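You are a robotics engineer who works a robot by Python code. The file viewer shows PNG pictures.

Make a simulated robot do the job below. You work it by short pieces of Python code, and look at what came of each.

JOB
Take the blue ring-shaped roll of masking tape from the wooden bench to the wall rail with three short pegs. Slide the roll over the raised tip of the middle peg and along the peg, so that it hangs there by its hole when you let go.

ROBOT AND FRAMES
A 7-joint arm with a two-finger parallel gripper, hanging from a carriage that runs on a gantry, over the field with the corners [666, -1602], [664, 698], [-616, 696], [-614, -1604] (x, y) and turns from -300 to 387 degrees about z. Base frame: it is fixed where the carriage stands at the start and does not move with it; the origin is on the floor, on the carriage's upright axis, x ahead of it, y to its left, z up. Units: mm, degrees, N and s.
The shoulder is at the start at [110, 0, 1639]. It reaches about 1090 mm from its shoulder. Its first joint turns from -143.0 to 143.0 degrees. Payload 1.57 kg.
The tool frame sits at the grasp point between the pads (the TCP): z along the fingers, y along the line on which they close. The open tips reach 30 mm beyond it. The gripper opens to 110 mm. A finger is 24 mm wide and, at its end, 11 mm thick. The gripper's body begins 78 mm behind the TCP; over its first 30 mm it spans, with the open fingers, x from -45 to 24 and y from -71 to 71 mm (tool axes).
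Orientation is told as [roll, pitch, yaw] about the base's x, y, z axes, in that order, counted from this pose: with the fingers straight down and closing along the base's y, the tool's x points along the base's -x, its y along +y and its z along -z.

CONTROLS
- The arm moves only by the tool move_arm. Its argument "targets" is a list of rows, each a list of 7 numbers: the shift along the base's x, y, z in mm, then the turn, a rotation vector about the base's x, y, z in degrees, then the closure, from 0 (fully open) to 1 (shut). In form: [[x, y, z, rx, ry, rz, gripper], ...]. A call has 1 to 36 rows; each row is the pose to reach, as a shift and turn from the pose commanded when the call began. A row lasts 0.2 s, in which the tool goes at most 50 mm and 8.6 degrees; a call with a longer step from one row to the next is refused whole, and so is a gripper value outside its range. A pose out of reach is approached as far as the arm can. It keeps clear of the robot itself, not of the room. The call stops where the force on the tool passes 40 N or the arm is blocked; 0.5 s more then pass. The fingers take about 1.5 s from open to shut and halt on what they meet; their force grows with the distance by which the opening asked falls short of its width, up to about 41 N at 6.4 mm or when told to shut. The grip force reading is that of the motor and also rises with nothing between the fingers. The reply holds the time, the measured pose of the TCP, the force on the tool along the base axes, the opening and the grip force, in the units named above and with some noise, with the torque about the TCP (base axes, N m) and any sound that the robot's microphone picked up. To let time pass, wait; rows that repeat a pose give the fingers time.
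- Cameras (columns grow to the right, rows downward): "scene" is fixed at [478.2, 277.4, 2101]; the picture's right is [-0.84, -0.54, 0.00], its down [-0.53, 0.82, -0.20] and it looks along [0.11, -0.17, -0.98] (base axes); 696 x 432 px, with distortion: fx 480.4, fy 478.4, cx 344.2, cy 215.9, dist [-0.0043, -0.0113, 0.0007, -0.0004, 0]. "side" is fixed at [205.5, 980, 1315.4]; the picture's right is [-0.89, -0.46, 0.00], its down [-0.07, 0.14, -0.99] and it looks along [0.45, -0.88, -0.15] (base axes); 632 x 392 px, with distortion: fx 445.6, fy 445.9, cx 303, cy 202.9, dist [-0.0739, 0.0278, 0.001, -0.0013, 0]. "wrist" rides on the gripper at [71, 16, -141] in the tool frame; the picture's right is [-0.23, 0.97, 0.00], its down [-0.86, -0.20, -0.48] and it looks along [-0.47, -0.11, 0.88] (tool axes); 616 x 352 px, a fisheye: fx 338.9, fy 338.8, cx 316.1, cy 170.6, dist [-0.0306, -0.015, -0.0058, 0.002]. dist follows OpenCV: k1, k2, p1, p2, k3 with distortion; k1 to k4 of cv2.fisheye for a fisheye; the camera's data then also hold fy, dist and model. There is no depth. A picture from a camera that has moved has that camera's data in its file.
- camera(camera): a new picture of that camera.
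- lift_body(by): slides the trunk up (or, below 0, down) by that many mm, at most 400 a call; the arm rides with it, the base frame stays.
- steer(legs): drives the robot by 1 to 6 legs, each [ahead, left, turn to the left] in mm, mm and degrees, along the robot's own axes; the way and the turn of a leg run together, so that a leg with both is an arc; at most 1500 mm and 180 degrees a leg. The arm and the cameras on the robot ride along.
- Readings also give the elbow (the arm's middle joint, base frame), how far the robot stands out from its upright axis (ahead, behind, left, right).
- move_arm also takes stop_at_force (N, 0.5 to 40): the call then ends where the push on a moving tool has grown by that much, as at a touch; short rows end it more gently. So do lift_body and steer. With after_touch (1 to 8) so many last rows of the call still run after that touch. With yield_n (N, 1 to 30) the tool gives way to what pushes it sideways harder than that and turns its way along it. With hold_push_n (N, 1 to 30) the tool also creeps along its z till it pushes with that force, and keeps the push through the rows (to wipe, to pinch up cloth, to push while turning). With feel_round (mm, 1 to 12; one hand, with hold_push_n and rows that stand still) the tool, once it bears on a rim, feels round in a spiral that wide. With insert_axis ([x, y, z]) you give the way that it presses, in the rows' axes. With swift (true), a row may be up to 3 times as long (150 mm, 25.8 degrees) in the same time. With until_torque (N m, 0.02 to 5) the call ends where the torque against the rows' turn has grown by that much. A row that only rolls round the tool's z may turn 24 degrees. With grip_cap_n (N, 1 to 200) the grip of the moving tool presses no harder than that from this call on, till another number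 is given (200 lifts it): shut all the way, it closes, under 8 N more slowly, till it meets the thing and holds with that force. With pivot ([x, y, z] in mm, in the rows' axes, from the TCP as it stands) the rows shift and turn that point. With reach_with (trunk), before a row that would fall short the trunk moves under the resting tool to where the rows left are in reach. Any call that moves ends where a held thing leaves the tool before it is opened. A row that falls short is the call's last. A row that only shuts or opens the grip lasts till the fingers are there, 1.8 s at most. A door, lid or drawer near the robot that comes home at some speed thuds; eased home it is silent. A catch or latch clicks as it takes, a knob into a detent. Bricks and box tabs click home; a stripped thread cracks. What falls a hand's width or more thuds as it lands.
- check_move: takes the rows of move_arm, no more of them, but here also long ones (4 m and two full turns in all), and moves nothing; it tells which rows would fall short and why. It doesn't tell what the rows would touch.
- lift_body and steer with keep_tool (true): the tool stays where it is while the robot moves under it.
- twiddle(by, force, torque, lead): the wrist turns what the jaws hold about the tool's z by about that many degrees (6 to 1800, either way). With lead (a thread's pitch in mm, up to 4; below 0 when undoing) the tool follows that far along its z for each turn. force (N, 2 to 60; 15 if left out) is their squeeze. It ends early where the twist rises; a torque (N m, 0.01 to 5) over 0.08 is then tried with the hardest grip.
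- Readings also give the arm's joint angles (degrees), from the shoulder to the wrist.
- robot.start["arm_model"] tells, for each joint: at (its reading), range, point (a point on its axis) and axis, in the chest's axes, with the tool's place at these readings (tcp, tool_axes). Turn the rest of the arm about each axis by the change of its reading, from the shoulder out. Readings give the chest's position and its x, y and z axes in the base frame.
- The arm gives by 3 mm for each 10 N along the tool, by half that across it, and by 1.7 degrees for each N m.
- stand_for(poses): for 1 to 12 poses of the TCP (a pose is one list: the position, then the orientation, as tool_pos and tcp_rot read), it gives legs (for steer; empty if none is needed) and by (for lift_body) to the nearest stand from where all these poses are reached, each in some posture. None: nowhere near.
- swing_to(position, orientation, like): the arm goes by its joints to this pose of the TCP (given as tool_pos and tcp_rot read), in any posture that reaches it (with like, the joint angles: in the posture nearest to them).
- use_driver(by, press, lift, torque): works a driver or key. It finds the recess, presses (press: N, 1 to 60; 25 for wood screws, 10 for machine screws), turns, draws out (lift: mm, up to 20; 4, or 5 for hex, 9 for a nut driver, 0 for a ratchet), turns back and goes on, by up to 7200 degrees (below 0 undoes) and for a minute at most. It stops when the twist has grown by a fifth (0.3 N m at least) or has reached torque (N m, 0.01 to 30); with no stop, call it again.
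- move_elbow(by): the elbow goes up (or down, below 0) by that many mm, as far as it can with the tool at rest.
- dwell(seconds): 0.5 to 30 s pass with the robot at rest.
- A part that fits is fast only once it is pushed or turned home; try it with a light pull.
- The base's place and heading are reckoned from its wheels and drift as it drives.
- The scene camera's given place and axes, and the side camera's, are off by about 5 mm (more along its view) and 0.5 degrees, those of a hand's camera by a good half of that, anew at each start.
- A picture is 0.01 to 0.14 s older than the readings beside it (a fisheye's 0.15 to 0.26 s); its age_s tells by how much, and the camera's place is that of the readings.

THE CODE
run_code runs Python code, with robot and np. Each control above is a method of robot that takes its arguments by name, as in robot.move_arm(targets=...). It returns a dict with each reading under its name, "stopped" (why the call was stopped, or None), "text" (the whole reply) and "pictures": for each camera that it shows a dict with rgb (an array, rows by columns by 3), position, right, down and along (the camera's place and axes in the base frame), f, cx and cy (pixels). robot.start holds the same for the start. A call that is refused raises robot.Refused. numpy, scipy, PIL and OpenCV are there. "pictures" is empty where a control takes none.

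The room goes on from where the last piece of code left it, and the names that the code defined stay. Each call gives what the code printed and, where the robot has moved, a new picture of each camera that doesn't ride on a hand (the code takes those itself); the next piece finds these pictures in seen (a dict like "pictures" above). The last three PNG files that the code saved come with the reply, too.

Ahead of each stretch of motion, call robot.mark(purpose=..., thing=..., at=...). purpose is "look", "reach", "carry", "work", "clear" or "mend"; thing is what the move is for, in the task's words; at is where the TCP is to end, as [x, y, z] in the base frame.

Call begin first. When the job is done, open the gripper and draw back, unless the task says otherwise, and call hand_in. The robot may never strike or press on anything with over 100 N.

Request:
begin()

```text
The code runs in /workdir/runs/start0.
clock: 0.0
tool_pos: [749.5, 238.0, 1204.7]
tcp_rot: [0.0, 0.1, 0.0]
wrist_force: [0.4, 0.3, -1.0]
moment: [0.0, 0.02, -0.01]
width: 110.1
grip_force: 0.1
joint angles: [-37.9, 34.3, 12.3, -3.5, -5.3, -29.2, 14.1]
elbow: [544.8, 187.2, 1531.5]
trunk travel left (down, up): [-492.0, 103.0]
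robot x, y, heading: [-0.7, -0.5, 0.4]
stands out: [812.0, 140.0, 308.0, 107.0]
chest position: [-0.4, 0.6, 1554.0]
chest axes: [[1.0, 0.0, 0.0], [0.0, 1.0, 0.0], [0.0, 0.0, 1.0]]
at 0 s; pictures: scene, side
```

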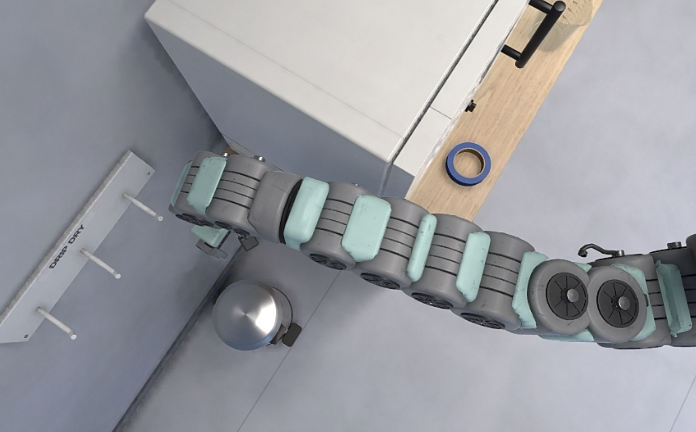

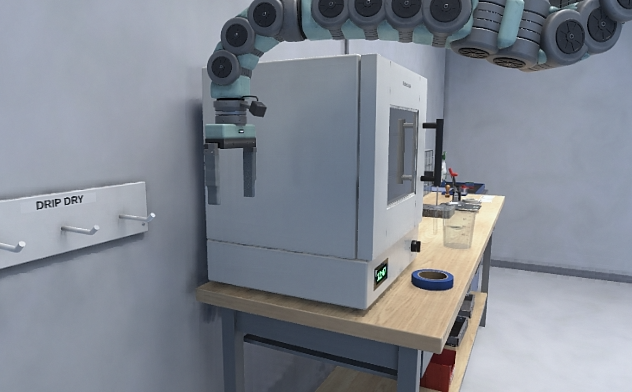

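```python
import cv2, json
from PIL import Image
print({k:v for k,v in robot.start.items() if k not in('pictures','text')})
pics={}
for c in ['scene','side','wrist']:
    r=robot.camera(camera=c); pics[c]=r['pictures'][c]
    print({k:v for k,v in pics[c].items() if k!='rgb'})
    im=Image.fromarray(pics[c]['rgb']); im.resize((im.width*2,im.height*2),Image.LANCZOS).save(c+'.png')
```

```text
{'stopped': None, 'clock': 0.0, 'tool_pos': [749.5, 238.0, 1204.7], 'tcp_rot': [0.0, 0.1, 0.0], 'wrist_force': [0.4, 0.3, -1.0], 'moment': [0.0, 0.02, -0.01], 'width': 110.1, 'grip_force': 0.1, 'joint angles': [-37.9, 34.3, 12.3, -3.5, -5.3, -29.2, 14.1], 'elbow': [544.8, 187.2, 1531.5], 'trunk travel left (down, up)': [-492.0, 103.0], 'robot x, y, heading': [-0.7, -0.5, 0.4], 'stands out': [812.0, 140.0, 308.0, 107.0], 'chest position': [-0.4, 0.6, 1554.0], 'chest axes': [[1.0, 0.0, 0.0], [0.0, 1.0, 0.0], [0.0, 0.0, 1.0]], 'arm_model': {'at': [-37.94, 34.28, 12.28, -3.52, -5.3, -29.23, 14.1], 'range': [[-141.0, 141.0], [-24.0, 37.0], [-36.0, 36.0], [-17.0, 37.0], [-164.0, 164.0], [-39.0, 39.0], [-172.0, 172.0]], 'point': [[110.0, 0.0, 85.0], [186.8, 59.8, -77.6], [294.3, 126.1, -49.0], [545.7, 185.7, -20.0], [608.8, 201.6, -22.6], [750.7, 237.4, -116.0], [750.7, 237.4, -176.0]], 'axis': [[0.0, 0.0, -1.0], [1.8447, -2.3658, 0.0], [0.3506, 0.2734, -1.95], [0.9585, -3.8658, -0.3696], [0.9689, 0.2441, -0.0409], [0.733, -2.9091, -0.0003], [-0.0005, 0.0, -1.0]], 'slides': [False, False, False, False, False, False, False], 'tcp': [750.6, 237.4, -349.0], 'tool_axes': [[-1.0, -0.0007, 0.0005], [-0.0007, 1.0, 0.0], [-0.0005, 0.0, -1.0]]}}
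{'position': array([ 478.2,  277.4, 2101. ]), 'right': array([-0.8388, -0.5444,  0.    ]), 'down': array([-0.5332,  0.8216, -0.2016]), 'along': array([ 0.1098, -0.1691, -0.9795]), 'f': 480.4, 'cx': 344.2, 'cy': 215.9, 'fy': 478.4, 'dist': array([-0.0043, -0.0113,  0.0007, -0.0004,  0.    ]), 'model': 'radial', 'age_s': 0.093}
{'position': array([ 205.5,  980. , 1315.4]), 'right': array([-0.8879, -0.4601,  0.    ]), 'down': array([-0.0703,  0.1357, -0.9883]), 'along': array([ 0.4547, -0.8775, -0.1528]), 'f': 445.6, 'cx': 303.0, 'cy': 202.9, 'fy': 445.9, 'dist': array([-0.0739,  0.0278,  0.001 , -0.0013,  0.    ]), 'model': 'radial', 'age_s': 0.062}
{'position': array([ 681.2,  253.4, 1347.3]), 'right': array([ 2.257e-01,  9.742e-01, -2.000e-04]), 'down': array([ 0.855 , -0.198 ,  0.4793]), 'along': array([ 0.467 , -0.1084, -0.8776]), 'f': 338.9, 'cx': 316.1, 'cy': 170.6, 'fy': 338.8, 'dist': array([-0.0306, -0.015 , -0.0058,  0.002 ]), 'model': 'fisheye', 'age_s': 0.199}
at 0 s; pictures: scene.png, side.png, wrist.png
```

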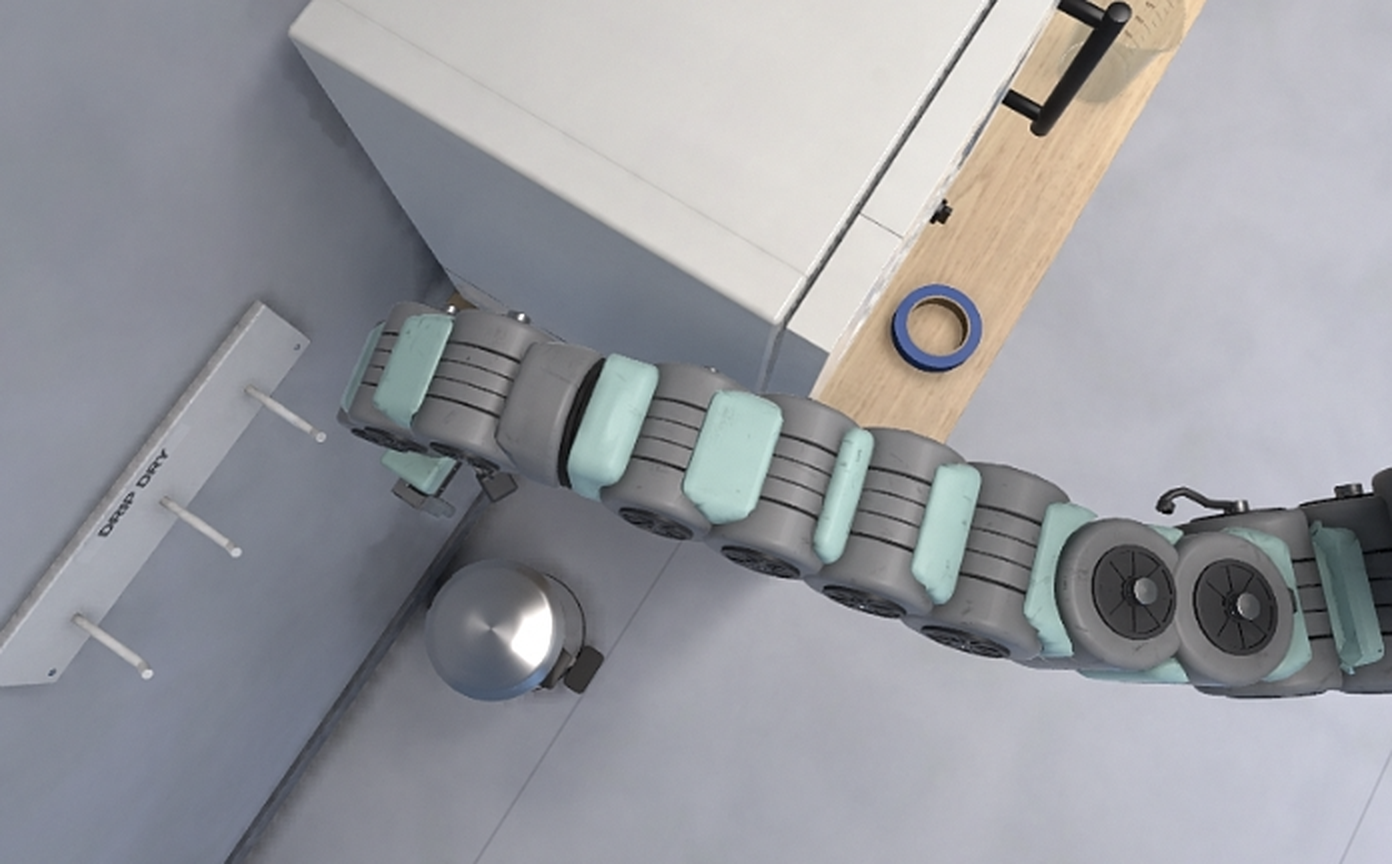

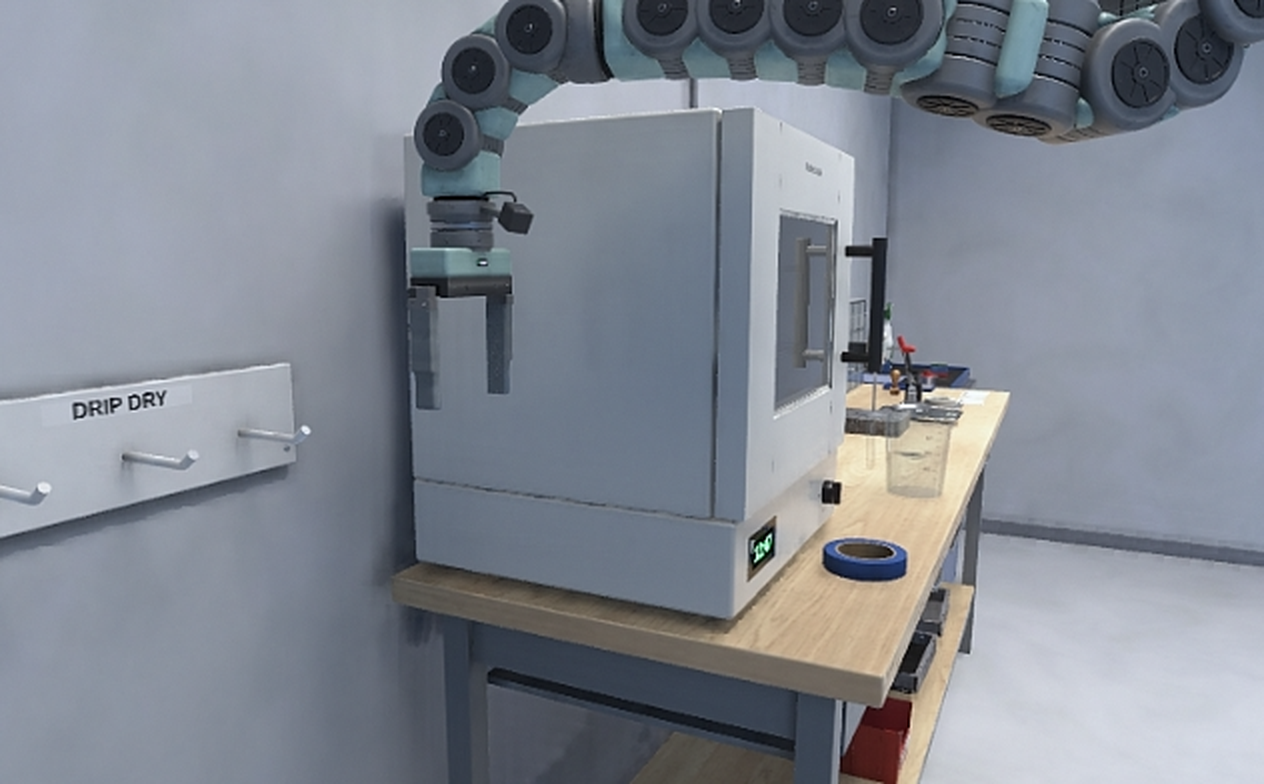

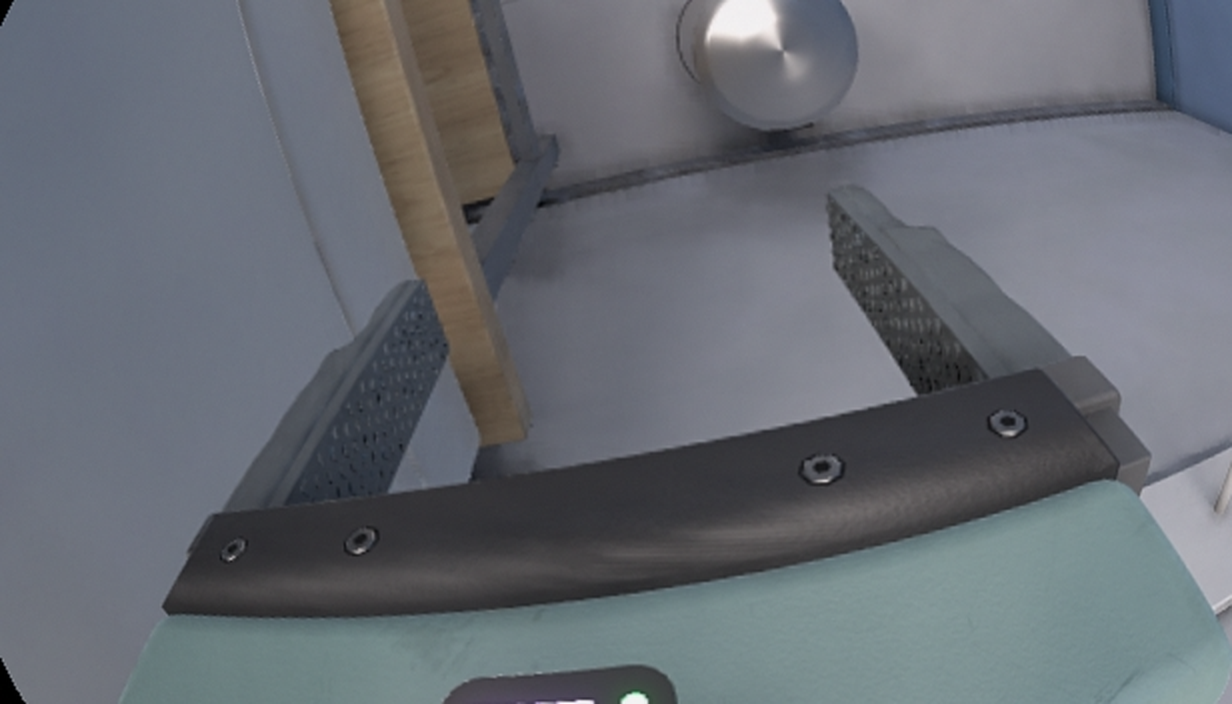

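```python
def avg(c,n=6):
    ps=[robot.camera(camera=c)['pictures'][c] for _ in range(n)]
    p=dict(ps[-1]); p['rgb']=np.mean([q['rgb'].astype(float) for q in ps],0).round().astype(np.uint8); return p
def KD(p):
    return np.array([[p['f'],0,p['cx']],[0,p.get('fy',p['f']),p['cy']],[0,0,1.]]),np.array(p['dist'],float)
def Rc(p): return np.array([p['right'],p['down'],p['along']],float)
def ray(p,uv):
    K,D=KD(p); a=np.array(uv,float).reshape(-1,1,2)
    n=cv2.fisheye.undistortPoints(a,K,D) if p['model']=='fisheye' else cv2.undistortPoints(a,K,D)
    n=n.reshape(-1,2); d=np.c_[n,np.ones(len(n))]@Rc(p); d/=np.linalg.norm(d,axis=1)[:,None]
    return d if len(d)>1 else d[0]
def proj(p,X):
    K,D=KD(p); X=(np.array(X,float).reshape(-1,3)-p['position'])@Rc(p).T
    if p['model']=='fisheye': u,_=cv2.fisheye.projectPoints(X.reshape(-1,1,3),np.zeros(3),np.zeros(3),K,D)
    else: u,_=cv2.projectPoints(X,np.zeros(3),np.zeros(3),K,D)
    return u.reshape(-1,2)
def tri(*obs):
    A=np.zeros((3,3));b=np.zeros(3)
    for p,uv in obs:
        d=ray(p,uv);M=np.eye(3)-np.outer(d,d);A+=M;b+=M@p['position']
    X=np.linalg.solve(A,b)
    return X.round(1),[round(float(np.linalg.norm(np.cross(X-p['position'],ray(p,uv)))),1) for p,uv in obs]
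def onplane(p,uv,ax,val):
    d=ray(p,uv); return p['position']+d*(val-p['position'][ax])/d[ax]
def crop(p,box,s,name=None,pts=None,grid=10):
    x0,y0,x1,y1=box
    im=cv2.resize(p['rgb'][y0:y1,x0:x1],None,fx=s,fy=s,interpolation=cv2.INTER_CUBIC).copy()
    if grid:
        for x in range((x0+grid-1)//grid*grid,x1,grid):
            X=int((x-x0+.5)*s); cv2.line(im,(X,0),(X,8),(255,255,0),1); cv2.putText(im,str(x),(X-12,20),0,.38,(255,255,0),1)
            for y in range((y0+grid-1)//grid*grid,y1,grid):
                cv2.circle(im,(X,int((y-y0+.5)*s)),1,(255,255,0),-1)
        for y in range((y0+grid-1)//grid*grid,y1,grid):
            Y=int((y-y0+.5)*s); cv2.line(im,(0,Y),(8,Y),(255,255,0),1); cv2.putText(im,str(y),(10,Y+4),0,.38,(255,255,0),1)
    if pts is not None:
        for u,v in pts: cv2.circle(im,(int((u-x0+.5)*s),int((v-y0+.5)*s)),1,(255,0,0),-1)
    if name: Image.fromarray(im).save(name)
    return im
S0=avg('scene');D0=avg('side')
a=crop(S0,(435,130,505,200),10); b=crop(D0,(398,245,468,315),10)
Image.fromarray(np.hstack([a,b])).save('a.png')
crop(S0,(20,170,180,350),6,'b.png')
crop(D0,(0,175,170,275),8,'c.png')
```

```text
at 0 s; pictures: a.png, b.png, c.png
```

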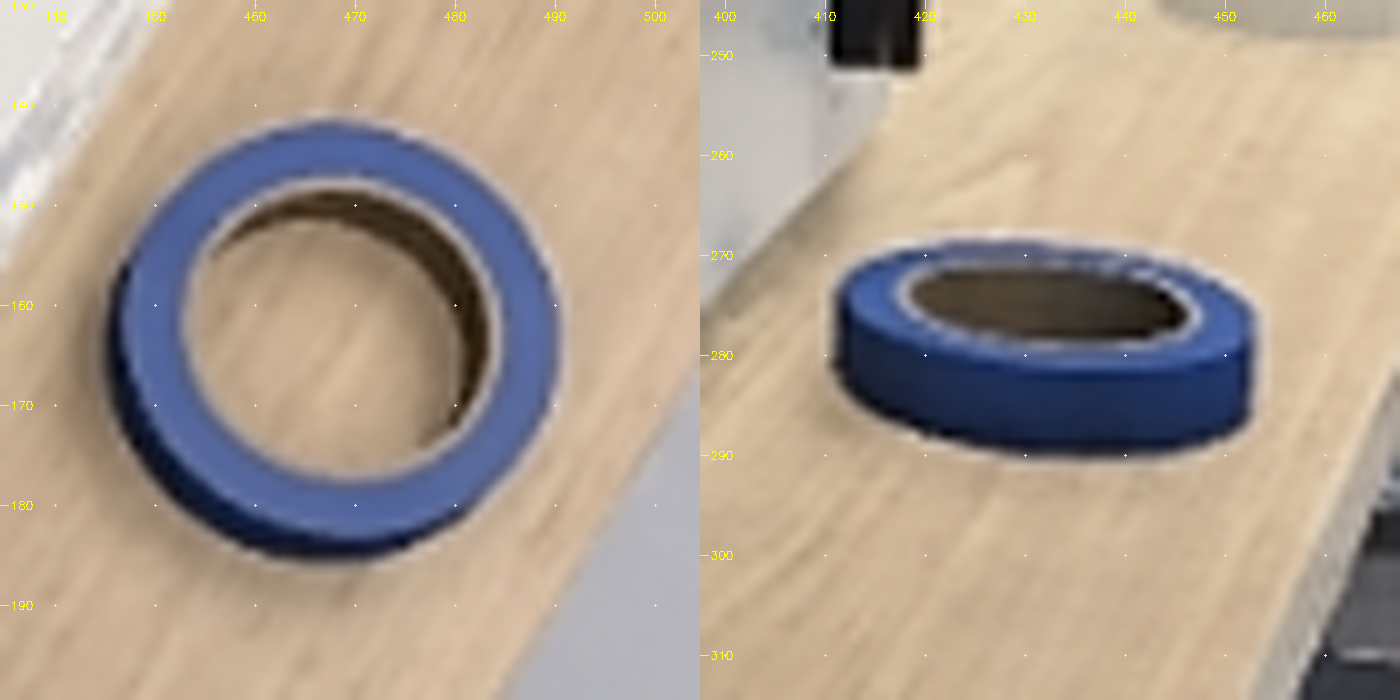

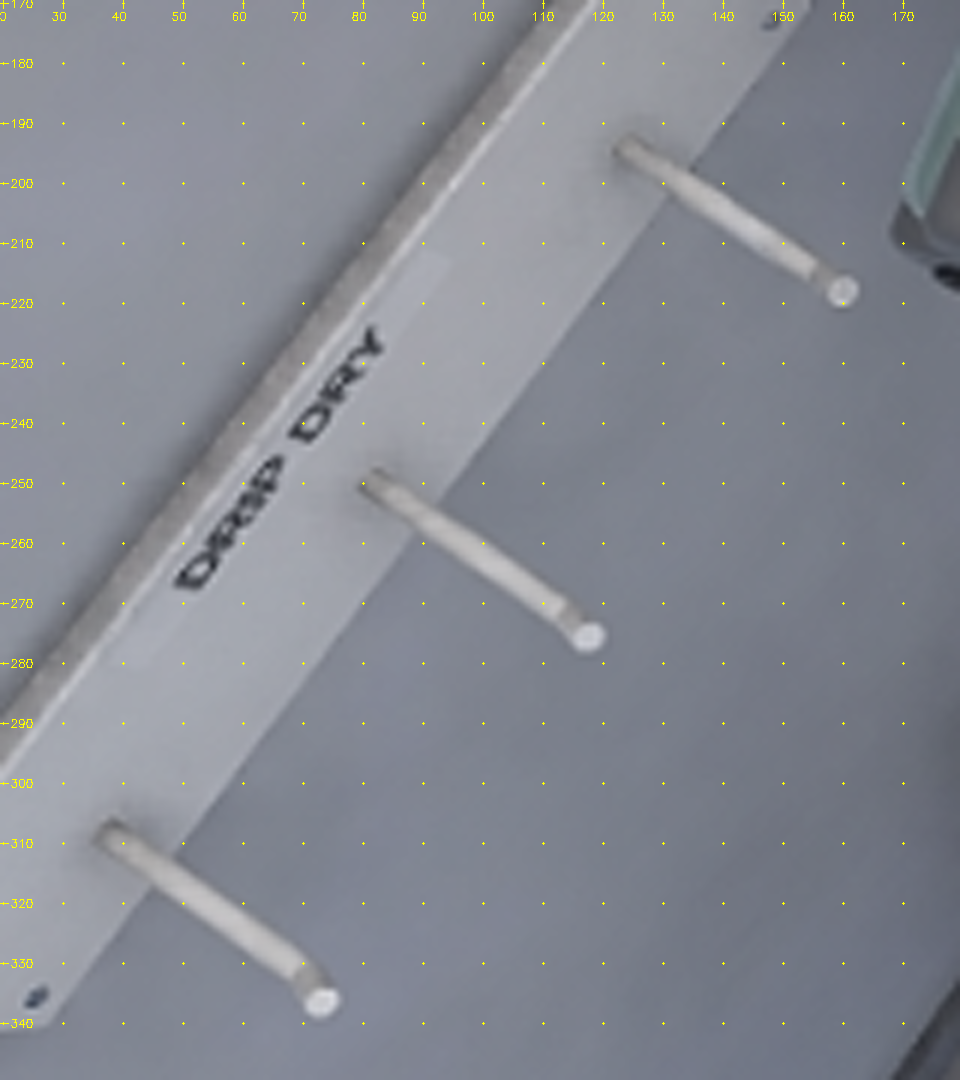

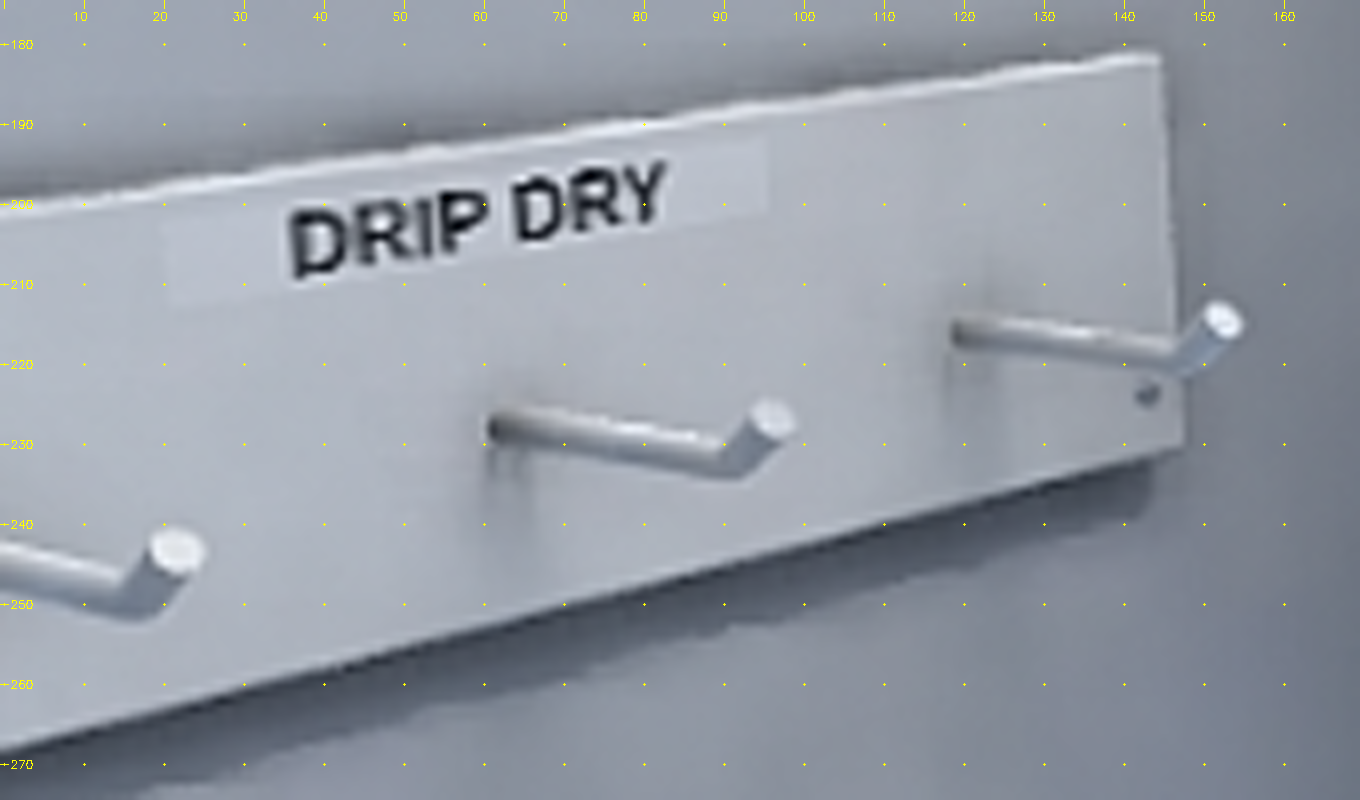

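```python
P={'tape top':((468.6,162.3),(432.1,274.9)),
'tip1':((160,218),(152.3,214.4)),'tip2':((117.5,275.5),(95.9,226.6)),'tip3':((73,336.3),(21.6,243.2)),
'root1':((123.8,194.2),(119.7,215.8)),'root2':((81.5,249.7),(62,227.7)),
'bend1':((156,214.8),(147,219.6)),'bend2':((113.7,271.6),(90.7,232.2)),'bend3':((70,331.7),(16.3,249.7)),
'screw':((148,173.3),(143,223.8)),'rail top':((130.5,151),(144.3,182)),'rail bot':((155,170.5),(147.5,230.5)),
'oven top front':((389,160.5),(359,54.5)),'oven top back':((145,17),(202.5,68)),'knob':((471,106),(416,246)),
'handle top':((559.5,6.5),(440,119)),'handle bot':((519.5,64),(438,186)),
}
for k,(a,b) in P.items(): print(k,tri((S0,a),(D0,b)))
zt=tri((S0,P['tape top'][0]),(D0,P['tape top'][1]))[0][2]
for uv in [(446.7,161),(490.5,163),(468,141.4),(469,183.3),(454,162),(483.4,163),(468,148.3),(469,176.5)]: print(uv,onplane(S0,uv,2,zt).round(1))
for uv in [(411,274),(453.2,277),(418.3,274),(446.3,276)]: print(uv,onplane(D0,uv,2,zt).round(1))
print('bench')
for uv in [(441.5,339),(196,288),(504,196),(365.5,309),(208,280),(432,290.3),(457,248)]: print(uv,onplane(D0,uv,2,zt-24).round(1))
for uv in [(473,221),(602,0),(406,196),(450,135)]: print(uv,onplane(S0,uv,2,zt-24).round(1))
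print(proj(D0,[[749.5,238+60,1175],[749.5,238-60,1175]]))
crop(D0,(180,0,330,220),5,'a.png',pts=proj(D0,[[749.5+dx,238+dy,1174.7] for dx in(-12,12) for dy in(-66,-55,55,66)]))
crop(S0,(160,140,300,270),7,'b.png',pts=proj(S0,[[749.5+dx,238+dy,1174.7] for dx in(-12,12) for dy in(-66,-55,55,66)]))
crop(D0,(330,40,520,360),3,'c.png',grid=20)
```

```text
tape top (array([ 423.2, -210.3,  939. ]), [3.2, 3.2])
tip1 (array([ 896.1,  320.9, 1151.1]), [2.4, 2.4])
tip2 (array([ 895.5,  458.9, 1150.9]), [2.0, 2.0])
tip3 (array([ 893.8,  597.3, 1150.7]), [0.8, 0.8])
root1 (array([ 994.5,  322. , 1139.9]), [2.3, 2.3])
root2 (array([ 994.4,  460.1, 1139.2]), [2.1, 2.1])
bend1 (array([ 912.6,  320.6, 1138.6]), [2.5, 2.5])
bend2 (array([ 911.7,  459. , 1139. ]), [1.7, 1.7])
bend3 (array([ 909.7,  597.8, 1138.5]), [0.8, 0.8])
screw (array([ 994.8,  258. , 1110.8]), [1.8, 1.8])
rail top (array([1001.5,  242. , 1206.3]), [1.1, 1.1])
rail bot (array([ 995.8,  244.3, 1092.2]), [2.0, 2.0])
oven top front (array([ 540.6,   73.9, 1481.1]), [2.1, 2.1])
oven top back (array([ 952.7,   80.3, 1479.6]), [1.9, 1.9])
knob (array([ 494.8, -321.1,  986.4]), [3.9, 3.9])
handle top (array([ 451.6, -366.6, 1361. ]), [1.1, 1.1])
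handle bot (array([ 450.5, -367.3, 1164.1]), [0.2, 0.2])
(446.7, 161) [ 468.4 -184.   939. ]
(490.5, 163) [ 372.7 -239.9  939. ]
(468, 141.4) [ 449.5 -259.   939. ]
(469, 183.3) [ 391.7 -163.8  939. ]
(454, 162) [ 451.6 -191.8  939. ]
(483.4, 163) [ 387.8 -230.   939. ]
(468, 148.3) [ 440.2 -242.9  939. ]
(469, 176.5) [ 400.6 -179.3  939. ]
(411, 274) [ 479.6 -190.4  939. ]
(453.2, 277) [ 371.1 -214.9  939. ]
(418.3, 274) [ 461.7 -199.3  939. ]
(446.3, 276) [ 389.4 -215.4  939. ]
bench
(441.5, 339) [339.1 123.5 915. ]
(196, 288) [972.1 114.2 915. ]
(504, 196) [  347.9 -2206.2   915. ]
(365.5, 309) [527.1  43.8 915. ]
(208, 280) [986.3  47.5 915. ]
(432, 290.3) [ 413.9 -152.9  915. ]
(457, 248) [ 422.4 -637.1  915. ]
(473, 221) [332.1 -92.8 915. ]
(602, 0) [ 343.4 -839.9  915. ]
(406, 196) [507.6 -56.4 915. ]
(450, 135) [ 497.2 -259.8  915. ]
[[216.22393973 207.00383372]
 [250.79068532 199.09564408]]
at 0 s; pictures: a.png, b.png, c.png
```

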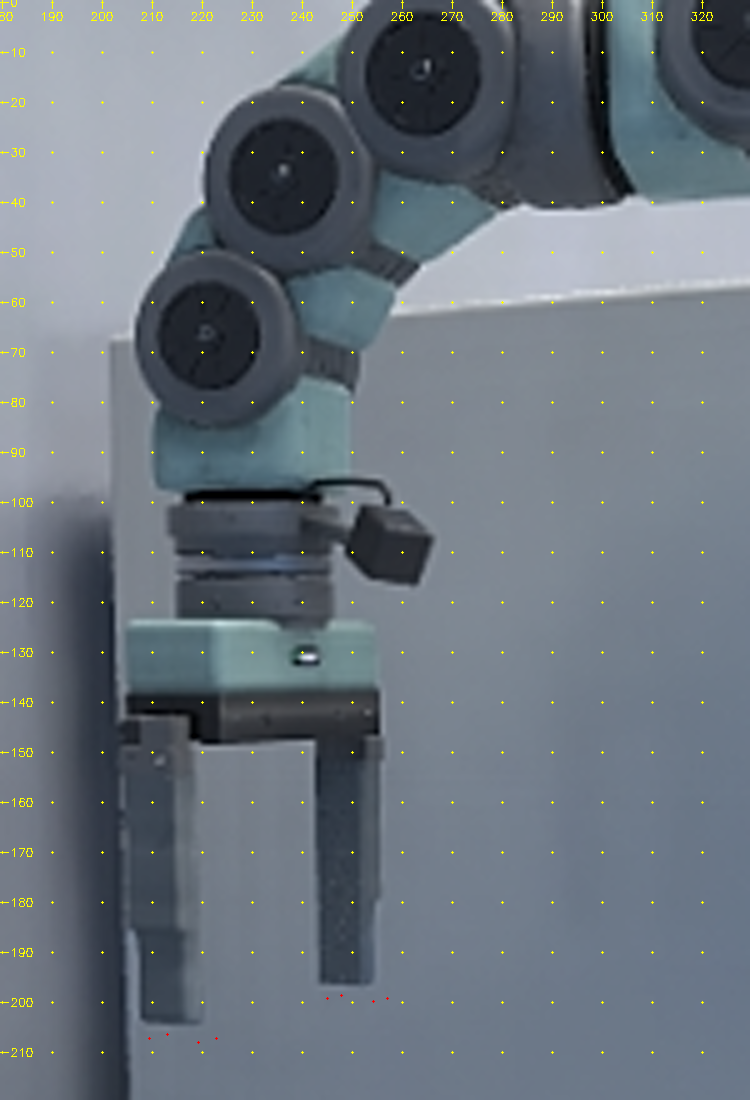

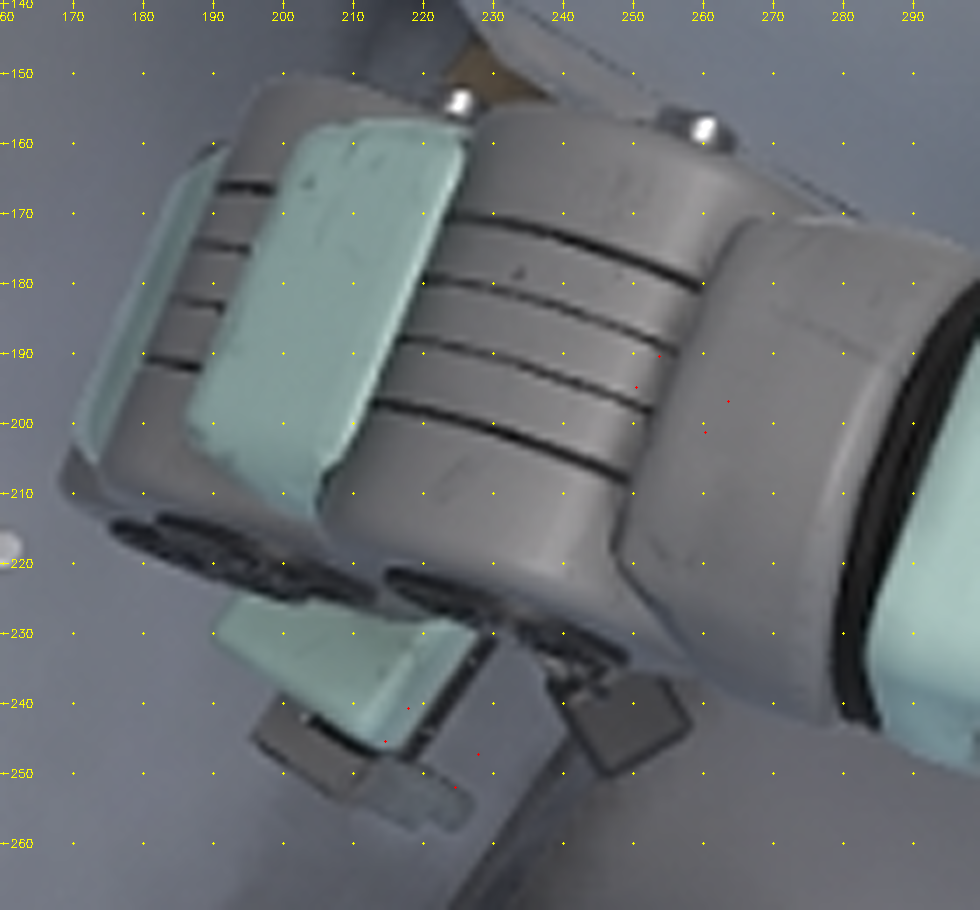

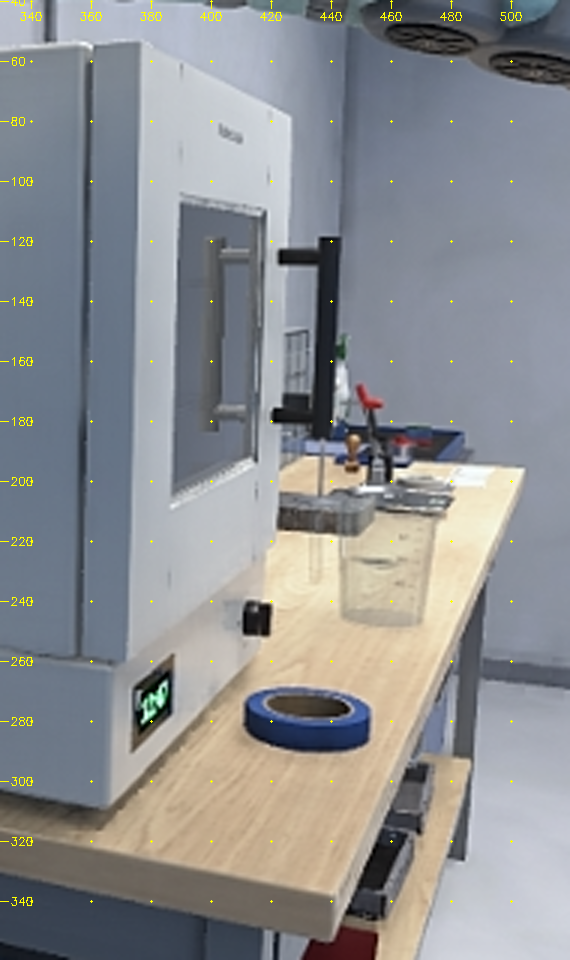

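```python
from scipy.spatial.transform import Rotation as Ro, Slerp
def show(r): print(r['text'])
G={'y+':[421,-165,942,0,0,0],'y-':[421,-257,942,0,0,0],'x-a':[375,-211,942,0,0,90],'x-b':[375,-211,942,0,0,-90]}
for k,g in G.items():
    up=list(g);up[2]+=120
    print(k);show(robot.stand_for(poses=[g,up]))
H={'y+':[930,505,1107,0,-90,0],'y-':[930,413,1107,0,-90,0]}
for k,h in H.items():
    pre=list(h);pre[0]=820;pre[2]+=35
    print('hang',k);show(robot.stand_for(poses=[h,pre]))
    g=G[k];up=list(g);up[2]+=120
    print('both',k);show(robot.stand_for(poses=[g,up,h,pre]))
show(robot.check_move(targets=[[-330,0,0,0,0,0,0],[-330,-403,-100,0,0,0,0],[-330,-403,-262,0,0,0,0]]))
```

```text
y+
legs: []
by: 0.0
y-
legs: []
by: 0.0
x-a
legs: []
by: 0.0
x-b
legs: []
by: 0.0
hang y+
legs: [[75.0, 75.0, 0.0]]
by: -400.0
both y+
legs: [[225.0, 225.0, 0.0]]
by: 0.0
hang y-
legs: [[150.0, 0.0, 0.0]]
by: -200.0
both y-
legs: [[225.0, 150.0, 0.0]]
by: 0.0
would fall short: row 1, 2, 3 (row 1: joint 2, 3 at its end (1 is at the shoulder); short by 244.0 mm and 0.0 degrees; another posture of the arm reaches the last pose; with reach_with the robot looks for a place from which the rows are in reach)
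at 0 s; pictures: scene, side
```

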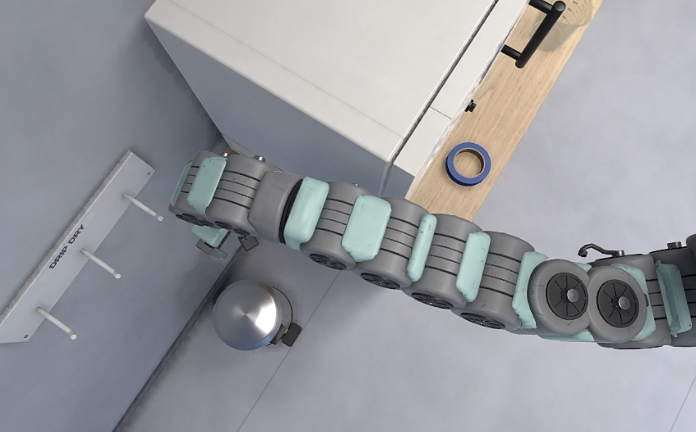

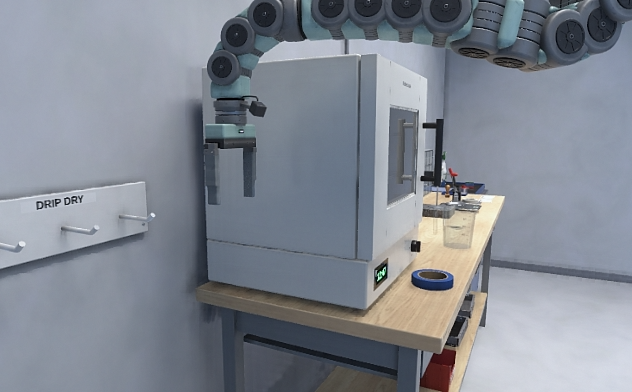

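```python
from scipy.optimize import least_squares
def rot(ax,deg): return Ro.from_rotvec(np.array(ax,float)*np.radians(deg)).as_matrix()
R0=np.diag([-1.,1,-1])
def fk(q,chest=(0,0,1554),hd=0):
    R=rot([0,0,1],hd); p=np.array(chest,float)+R@[110,0,85]; pts=[p.copy()]
    R=R@rot([0,0,-1],q[0])
    seq=[(85,[0,-1,0],1),(65,[0,-1,0],1),(65,[0,-1,0],1),(65,[-1,0,0],2),(65,[-1,0,0],2)]+[(65,[0,-1,0],3)]*4+[(65,[0,0,-1],4),(60,[0,-1,0],5),(65,[0,-1,0],5),(65,[0,-1,0],5),(60,[0,0,-1],6)]
    for L,ax,j in seq:
        p=p+R@[0,0,-L];pts.append(p.copy());R=R@rot(ax,q[j])
    p=p+R@[0,0,-173];pts.append(p)
    return p,R@R0,np.array(pts)
q0=np.array(robot.start['arm_model']['at']);rg=np.array(robot.start['arm_model']['range'])
p,R,pts=fk(q0);print(p,R.round(3))
def Rrpy(r): return Ro.from_euler('xyz',r,degrees=True).as_matrix()@R0
def ik(pos,Rt,qs,chest,hd=0,w=.02):
    W=np.array([1,3,2,4,1,3,1])
    def f(q):
        p,R,_=fk(q,chest,hd); return np.r_[p-pos,5*np.degrees(Ro.from_matrix(R@Rt.T).as_rotvec()),w*W*(q-qs)]
    s=least_squares(f,np.clip(qs,rg[:,0]+.01,rg[:,1]-.01),bounds=(rg[:,0],rg[:,1]));return s.x,np.linalg.norm(s.fun[:6])
def sim(way,q,chest,hd=0,n=8,pr=4):
    p,R,_=fk(q,chest,hd)
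    for pos,Rt in way:
        sl=Slerp([0,1],Ro.from_matrix([R,Rt]))
        for i in range(1,n+1):
            t=i/n;pp=p+(np.array(pos)-p)*t;q,e=ik(pp,sl(t).as_matrix(),q,chest,hd)
            if i%pr==0 or e>2: print(pp.round(),q.round(1),round(e,1))
        p,R=np.array(pos,float),Rt
    return q
Rg=Rrpy([0,0,-90]);Rh=rot([0,1,0],-90)@Rg;print(Rh.round(2))
for ch in [(-380,-60,1554),(-380,-60,1450)]:
    print(ch)
    q=sim([((375,-211,1050),Rg),((375,-211,940),Rg),((375,-211,1010),Rg),((400,250,1093),Rh)],q0,ch)
    print(fk(q,ch)[2].round())
    q=sim([((520,250,1093),Rh),((520,250,1060),Rh),((370,250,1060),Rh)],q,ch)
```

```text
[ 750.0697015   237.02867307 1205.0839291 ] [[-1.    -0.001 -0.001]
 [-0.001  1.    -0.   ]
 [ 0.001 -0.    -1.   ]]
[[-0.  0.  1.]
 [ 1.  0.  0.]
 [-0.  1. -0.]]
(-380, -60, 1554)
[ 373.  -17. 1128.] [-38.4  32.6  24.1  -4.2  -5.9 -26.1  36.7] 0.0
[ 375. -211. 1050.] [ -4.1  27.8  11.6  -1.5   2.6 -26.   70.4] 0.0
[ 375. -211.  995.] [ 13.2  25.    0.    0.5   0.  -25.5  76.8] 4.9
[ 375. -211.  981.] [ 13.2  24.6  -0.    0.5  -0.  -24.9  76.8] 8.7
[ 375. -211.  968.] [ 13.2  24.2   0.    0.5   0.  -24.3  76.8] 12.6
[ 375. -211.  954.] [ 13.2  23.8  -0.    0.5  -0.  -23.7  76.8] 16.7
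[ 375. -211.  940.] [ 13.2  23.4  -0.    0.4  -0.  -23.   76.8] 21.1
[ 375. -211.  949.] [ 13.2  23.6   0.    0.4   0.  -23.4  76.8] 18.3
[ 375. -211.  958.] [ 13.2  23.9  -0.    0.5  -0.  -23.8  76.8] 15.6
[ 375. -211.  966.] [ 13.2  24.1  -0.    0.5  -0.  -24.2  76.8] 13.0
[ 375. -211.  975.] [ 13.2  24.4   0.    0.5   0.  -24.6  76.8] 10.4
[ 375. -211.  984.] [ 13.2  24.7  -0.    0.5  -0.  -25.   76.8] 8.0
[ 375. -211.  992.] [ 13.2  24.9   0.    0.5   0.  -25.4  76.8] 5.6
[ 375. -211. 1001.] [ 13.2  25.2   0.    0.5   0.  -25.8  76.8] 3.3
[ 375. -211. 1010.] [ 13.2  25.4  -0.    0.6  -0.  -26.1  76.8] 1.1
[ 388.   20. 1052.] [ -5.7   6.8  -5.2  24.1 -14.2 -24.   94.1] 0.0
[ 400.  250. 1093.] [-36.4   8.6  -1.7  15.7 -84.4 -12.1 172. ] 40.3
[[-270.  -60. 1639.]
 [-270.  -60. 1554.]
 [-262.  -54. 1490.]
 [-247.  -43. 1428.]
 [-224.  -26. 1369.]
 [-202.   -8. 1311.]
 [-182.   12. 1252.]
 [-150.   40. 1203.]
 [-108.   75. 1168.]
 [ -59.  114. 1149.]
 [  -8.  154. 1148.]
 [  39.  191. 1146.]
 [  98.  219. 1142.]
 [ 161.  235. 1137.]
 [ 220.  237. 1130.]
 [ 392.  242. 1112.]]
[ 408.  243. 1109.] [-35.4   9.3  -1.5  15.  -83.8 -11.7 172. ] 8.1
[ 424.  244. 1107.] [-34.5  10.1  -1.3  14.3 -83.2 -11.3 172. ] 16.6
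[ 440.  245. 1105.] [-33.7  10.8  -1.1  13.6 -82.7 -10.9 172. ] 25.3
[ 456.  246. 1102.] [-32.9  11.5  -0.9  12.8 -82.1 -10.5 172. ] 34.4
[ 472.  247. 1100.] [-32.2  12.2  -0.7  12.1 -81.5 -10.1 172. ] 43.7
[ 488.  248. 1098.] [-31.5  13.   -0.5  11.4 -81.   -9.7 172. ] 53.4
[ 504.  249. 1095.] [-30.8  13.6  -0.3  10.8 -80.5  -9.3 172. ] 63.5
[ 520.  250. 1093.] [-3.01e+01  1.43e+01 -1.00e-01  1.01e+01 -8.01e+01 -8.80e+00  1.72e+02] 73.8
[ 520.  250. 1089.] [-3.01e+01  1.43e+01 -1.00e-01  1.00e+01 -8.00e+01 -8.80e+00  1.72e+02] 75.7
[ 520.  250. 1085.] [-3.00e+01  1.42e+01 -1.00e-01  1.00e+01 -7.99e+01 -8.70e+00  1.72e+02] 77.6
[ 520.  250. 1081.] [-3.00e+01  1.42e+01 -1.00e-01  1.00e+01 -7.99e+01 -8.70e+00  1.72e+02] 79.5
[ 520.  250. 1076.] [-2.99e+01  1.42e+01 -1.00e-01  9.90e+00 -7.98e+01 -8.60e+00  1.72e+02] 81.4
[ 520.  250. 1072.] [-2.98e+01  1.41e+01 -1.00e-01  9.90e+00 -7.97e+01 -8.60e+00  1.72e+02] 83.4
[ 520.  250. 1068.] [-2.98e+01  1.41e+01 -1.00e-01  9.80e+00 -7.96e+01 -8.50e+00  1.72e+02] 85.3
[ 520.  250. 1064.] [-2.97e+01  1.41e+01 -1.00e-01  9.80e+00 -7.95e+01 -8.50e+00  1.72e+02] 87.2
[ 520.  250. 1060.] [-2.97e+01  1.40e+01 -1.00e-01  9.70e+00 -7.95e+01 -8.40e+00  1.72e+02] 89.2
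[ 501.  250. 1060.] [-30.5  13.2  -0.3  10.6 -80.   -8.9 172. ] 82.5
[ 482.  250. 1060.] [-31.2  12.3  -0.6  11.5 -80.6  -9.4 172. ] 76.4
[ 464.  250. 1060.] [-32.1  11.4  -0.9  12.4 -81.3  -9.9 172. ] 70.8
[ 445.  250. 1060.] [-33.   10.5  -1.2  13.2 -82.  -10.4 172. ] 65.8
[ 426.  250. 1060.] [-33.9   9.6  -1.5  14.1 -82.8 -10.9 172. ] 61.2
[ 408.  250. 1060.] [-35.    8.8  -1.7  14.9 -83.5 -11.4 172. ] 57.1
[ 389.  250. 1060.] [-36.3   7.9  -2.   15.7 -84.2 -12.  172. ] 53.5
[ 370.  250. 1060.] [-37.6   7.1  -2.2  16.5 -84.8 -12.5 172. ] 50.3
(-380, -60, 1450)
[ 373.  -17. 1076.] [-41.1  34.8  26.   -4.  -11.3 -27.7  36.4] 0.0
[ 375. -211. 1050.] [-16.1  32.2  20.2  -2.6  -4.3 -28.3  66.4] 0.0
[ 375. -211.  995.] [-11.6  30.   16.9  -2.4   0.  -26.8  67.7] 0.0
[ 375. -211.  940.] [ -2.7  27.5  10.6  -1.4   2.7 -25.9  71. ] 0.0
[ 375. -211.  975.] [ -9.1  29.1  15.2  -2.1   1.3 -26.4  68.6] 0.0
[ 375. -211. 1010.] [-13.2  30.6  18.   -2.4  -1.1 -27.2  67.2] 0.0
[ 381.  -96. 1031.] [-43.8  37.   36.   -8.7 -14.8 -15.3  68.9] 31.5
[ 384.  -38. 1041.] [-49.2  37.   36.  -10.1 -17.5 -10.6  77.1] 64.5
[ 388.   20. 1052.] [-54.8  37.   36.  -13.4 -71.   -3.  135.9] 84.7
[ 391.   77. 1062.] [ -63.6   37.    36.   -12.8 -101.7   -4.6  172. ] 94.7
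[ 394.  135. 1072.] [-96.1  15.5  36.   -1.2 -34.6  -7.9 172. ] 84.6
[ 400.  250. 1093.] [-56.7   8.6  12.3  17.1 -62.4 -16.  172. ] 0.1
[[-270.  -60. 1535.]
 [-270.  -60. 1450.]
 [-265.  -52. 1386.]
 [-254.  -36. 1324.]
 [-239.  -12. 1265.]
 [-212.    3. 1208.]
 [-175.   10. 1155.]
 [-131.   31. 1112.]
 [ -82.   63. 1084.]
 [ -34.  106. 1073.]
 [   9.  154. 1080.]
 [  49.  198. 1086.]
 [ 105.  232. 1091.]
 [ 167.  250. 1093.]
 [ 227.  250. 1093.]
 [ 400.  250. 1093.]]
[ 445.  250. 1093.] [-35.7  11.6  -0.7  14.8 -84.5 -12.2 172. ] 4.3
[ 460.  250. 1093.] [-34.7  12.4  -0.6  14.  -84.  -11.8 172. ] 8.5
[ 475.  250. 1093.] [-33.9  13.2  -0.5  13.3 -83.5 -11.4 172. ] 12.9
[ 490.  250. 1093.] [-33.   13.9  -0.3  12.5 -83.  -10.9 172. ] 17.7
[ 505.  250. 1093.] [-32.2  14.7  -0.2  11.7 -82.4 -10.5 172. ] 22.9
[ 520.  250. 1093.] [-3.15e+01  1.55e+01 -1.00e-01  1.09e+01 -8.20e+01 -1.01e+01  1.72e+02] 28.4
[ 520.  250. 1089.] [-3.14e+01  1.54e+01 -1.00e-01  1.09e+01 -8.19e+01 -1.00e+01  1.72e+02] 30.1
[ 520.  250. 1085.] [-3.14e+01  1.54e+01 -1.00e-01  1.08e+01 -8.18e+01 -1.00e+01  1.72e+02] 31.8
[ 520.  250. 1081.] [-3.13e+01  1.53e+01 -1.00e-01  1.08e+01 -8.17e+01 -9.90e+00  1.72e+02] 33.5
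[ 520.  250. 1076.] [-3.13e+01  1.53e+01 -1.00e-01  1.08e+01 -8.17e+01 -9.90e+00  1.72e+02] 35.3
[ 520.  250. 1072.] [-3.12e+01  1.52e+01 -1.00e-01  1.08e+01 -8.16e+01 -9.90e+00  1.72e+02] 37.0
[ 520.  250. 1068.] [-3.12e+01  1.52e+01 -1.00e-01  1.07e+01 -8.15e+01 -9.80e+00  1.72e+02] 38.8
[ 520.  250. 1064.] [-3.11e+01  1.51e+01 -1.00e-01  1.07e+01 -8.14e+01 -9.80e+00  1.72e+02] 40.5
[ 520.  250. 1060.] [-3.11e+01  1.51e+01 -1.00e-01  1.07e+01 -8.14e+01 -9.70e+00  1.72e+02] 42.3
[ 501.  250. 1060.] [-32.   14.1  -0.3  11.7 -82.  -10.2 172. ] 35.5
[ 482.  250. 1060.] [-32.9  13.1  -0.5  12.6 -82.6 -10.8 172. ] 29.4
[ 464.  250. 1060.] [-33.9  12.2  -0.7  13.6 -83.3 -11.3 172. ] 23.7
[ 445.  250. 1060.] [-35.   11.3  -0.9  14.5 -84.  -11.8 172. ] 18.6
[ 426.  250. 1060.] [-36.2  10.3  -1.1  15.4 -84.7 -12.3 172. ] 14.0
[ 408.  250. 1060.] [-37.6   9.4  -1.2  16.3 -85.3 -12.8 172. ] 9.8
[ 389.  250. 1060.] [-39.    8.6  -1.3  17.1 -85.9 -13.3 172. ] 6.0
[ 370.  250. 1060.] [-40.6   7.7  -1.4  18.  -86.4 -13.9 172. ] 2.5
at 0 s; pictures: none, as the robot has not moved
```

```python
from scipy.interpolate import PchipInterpolator
def path(p0,R_0,way,R1,g0,g1,step=35,astep=6,rspan=(0,1),ease=True):
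    W=np.array([p0]+list(way),float);s=np.r_[0,np.cumsum(np.linalg.norm(np.diff(W,axis=0),axis=1))]
    f=PchipInterpolator(s/s[-1],W);rv=np.degrees(Ro.from_matrix(R1@R_0.T).as_rotvec())
    n=int(np.ceil(max(s[-1]/step,np.linalg.norm(rv)/astep/(rspan[1]-rspan[0]),2)))
    rows=[]
    for i in range(1,n+1):
        t=i/n
        if ease: t=t-0.3*np.sin(2*np.pi*t)/(2*np.pi)
        u=np.clip((t-rspan[0])/(rspan[1]-rspan[0]),0,1)
        rows.append([float(v) for v in np.r_[f(t)-W[0],rv*u,g0+(g1-g0)*min(t,1)]])
    return rows
for xa,ya in [(-300,-40),(-320,-40),(-340,-40),(-360,-40)]:
    p0=np.array([749.5+xa,238+ya,1204.7])
    way=[(385,60,1130),(372,-120,1050),(374,-211,1020)]
    rows=path(p0,R0,way,Rg,0,.45)
    last=list(rows[-1]);last[2]-=92
    print(xa,ya,len(rows),robot.check_move(targets=rows+[last])['text'])
    q=q0
    for i,r in enumerate(rows+[last]):
        q,e=ik(p0+r[:3],Ro.from_rotvec(np.radians(r[3:6])).as_matrix()@R0,q,(xa,ya,1554))
        if i%3==2 or i>=len(rows)-1: print('  ',(p0+r[:3]).round(),q.round(1),round(e,1))
```

```text
-300 -40 15 would fall short: row 6, 7, 8, 9 (row 6: joint 2, 3 at its end (1 is at the shoulder); short by 23.0 mm and 5.0 degrees; another posture of the arm reaches the last pose; with reach_with the robot looks for a place from which the rows are in reach)
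   [ 414.  142. 1172.] [-57.2  36.   28.7  -5.4 -15.5 -26.3  18. ] 0.0
   [ 385.   58. 1129.] [-58.8  37.   36.   -7.2 -21.6 -23.5  29.4] 6.7
   [ 374.  -49. 1079.] [-45.3  37.   36.  -10.4 -24.  -19.5  44.4] 5.9
   [ 372. -143. 1042.] [-32.5  34.7  32.9 -10.8 -16.1 -17.9  53.2] 0.0
   [ 374. -211. 1020.] [-20.6  32.   27.2  -9.5  -6.  -18.6  59.6] 0.0
   [ 374. -211.  928.] [ -9.1  26.5  17.   -6.9   7.3 -18.   61.3] 0.0
-320 -40 15 every row is in reach
   [ 405.  140. 1171.] [-52.9  35.5  26.   -5.3 -13.1 -26.4  18.5] 0.0
   [ 384.   54. 1127.] [-57.8  34.9  34.5  -5.5 -14.3 -24.6  27. ] 0.0
   [ 374.  -51. 1078.] [-49.9  32.8  35.7  -6.1  -8.6 -22.9  38.3] 0.0
   [ 372. -144. 1041.] [-36.1  30.4  31.7  -5.9  -1.  -22.2  49.3] 0.0
   [ 374. -211. 1020.] [-22.2  28.6  25.9  -5.    3.6 -22.5  59.1] 0.0
   [ 374. -211.  928.] [ -5.6  24.1  13.8  -2.6   9.1 -21.3  65. ] 0.0
-340 -40 15 every row is in reach
   [ 397.  138. 1171.] [-48.2  34.8  22.9  -5.  -10.5 -26.8  19.1] 0.0
   [ 384.   52. 1126.] [-50.8  34.   29.8  -5.4 -10.6 -25.   28. ] 0.0
   [ 374.  -53. 1077.] [-43.8  31.8  31.2  -5.5  -5.1 -23.5  39.6] 0.0
   [ 372. -144. 1041.] [-30.2  29.5  27.2  -5.    1.2 -23.1  51.4] 0.0
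   [ 374. -211. 1020.] [-15.5  27.9  20.9  -3.7   4.5 -23.4  62.3] 0.0
   [ 374. -211.  928.] [ 15.1  22.8   0.4   0.4   0.3 -23.3  74. ] 1.2
-360 -40 15 would fall short: row 16 (row 16: the arm can't take that pose from this posture; short by 45.0 mm and 0.0 degrees; the last pose is in reach with the trunk moved by -50.0 mm; with reach_with the robot looks for a place from which the rows are in reach)
   [ 388.  137. 1170.] [-43.4  34.2  19.6  -4.5  -7.9 -27.2  20. ] 0.0
   [ 385.   51. 1125.] [-43.2  33.   24.6  -4.8  -6.9 -25.6  29.5] 0.0
   [ 375.  -54. 1077.] [-36.7  30.9  26.2  -4.8  -2.4 -24.2  41.6] 0.0
   [ 372. -145. 1041.] [-23.1  28.8  22.1  -3.9   2.6 -23.9  54.3] 0.0
   [ 374. -211. 1020.] [ -6.3  27.1  14.4  -2.2   4.3 -24.5  66.5] 0.0
   [ 374. -211.  928.] [ 15.3  22.9   0.    0.4   0.  -22.9  74.7] 14.4
at 0 s; pictures: scene, side
```

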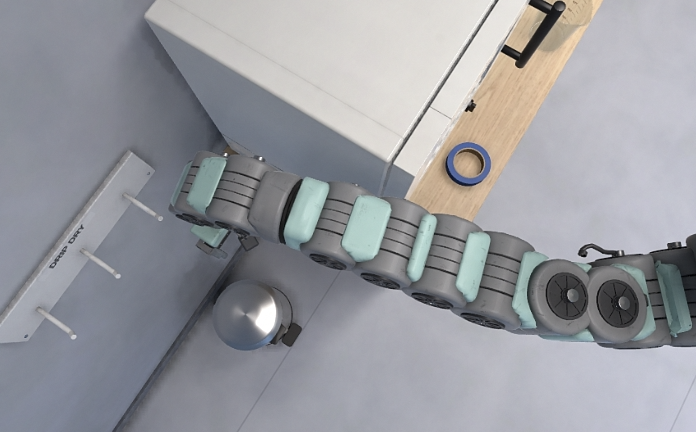

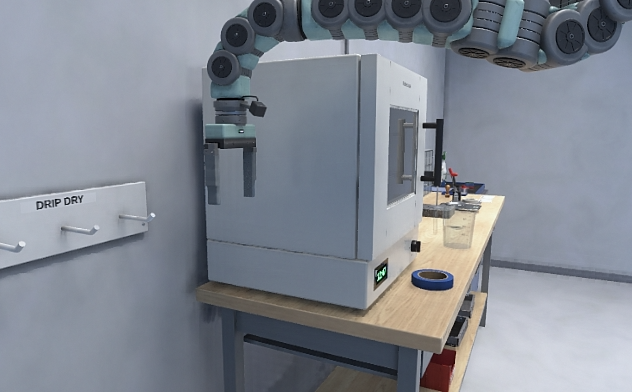

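```python
xa,ya=-352,-200
p0=np.array([749.5+xa,238+ya,1204.7])
rows=path(p0,R0,[(375,-100,1090),(374,-211,1020)],Rg,0,.45)
last=list(rows[-1]);last[2]-=92
t=robot.check_move(targets=rows+[last])['text'];print(t)
if 'every row' in t:
    robot.mark(purpose='reach',thing='blue roll of masking tape',at=[374,-211,937])
    r=robot.steer(legs=[[-338,-35,0],[-14,-165,0]]);show(r)
```

```text
every row is in reach
clock: 3.4
tool_pos: [397.4, 40.1, 1204.5]
tcp_rot: [0.0, 0.0, 0.2]
wrist_force: [0.4, 0.4, 0.0]
moment: [0.0, 0.0, 0.02]
width: 110.1
grip_force: 0.1
joint angles: [-38.0, 34.3, 12.3, -3.5, -5.3, -29.2, 14.1]
elbow: [192.8, -11.9, 1534.1]
trunk travel left (down, up): [-492.0, 103.0]
robot x, y, heading: [-353.8, -197.6, -0.0]
stands out: [812.0, 140.0, 309.0, 107.0]
chest position: [-353.2, -198.4, 1553.3]
chest axes: [[1.0, 0.0026, 0.0], [-0.0026, 1.0, 0.0], [0.0, 0.0, 1.0]]
at 3 s; pictures: scene, side
```

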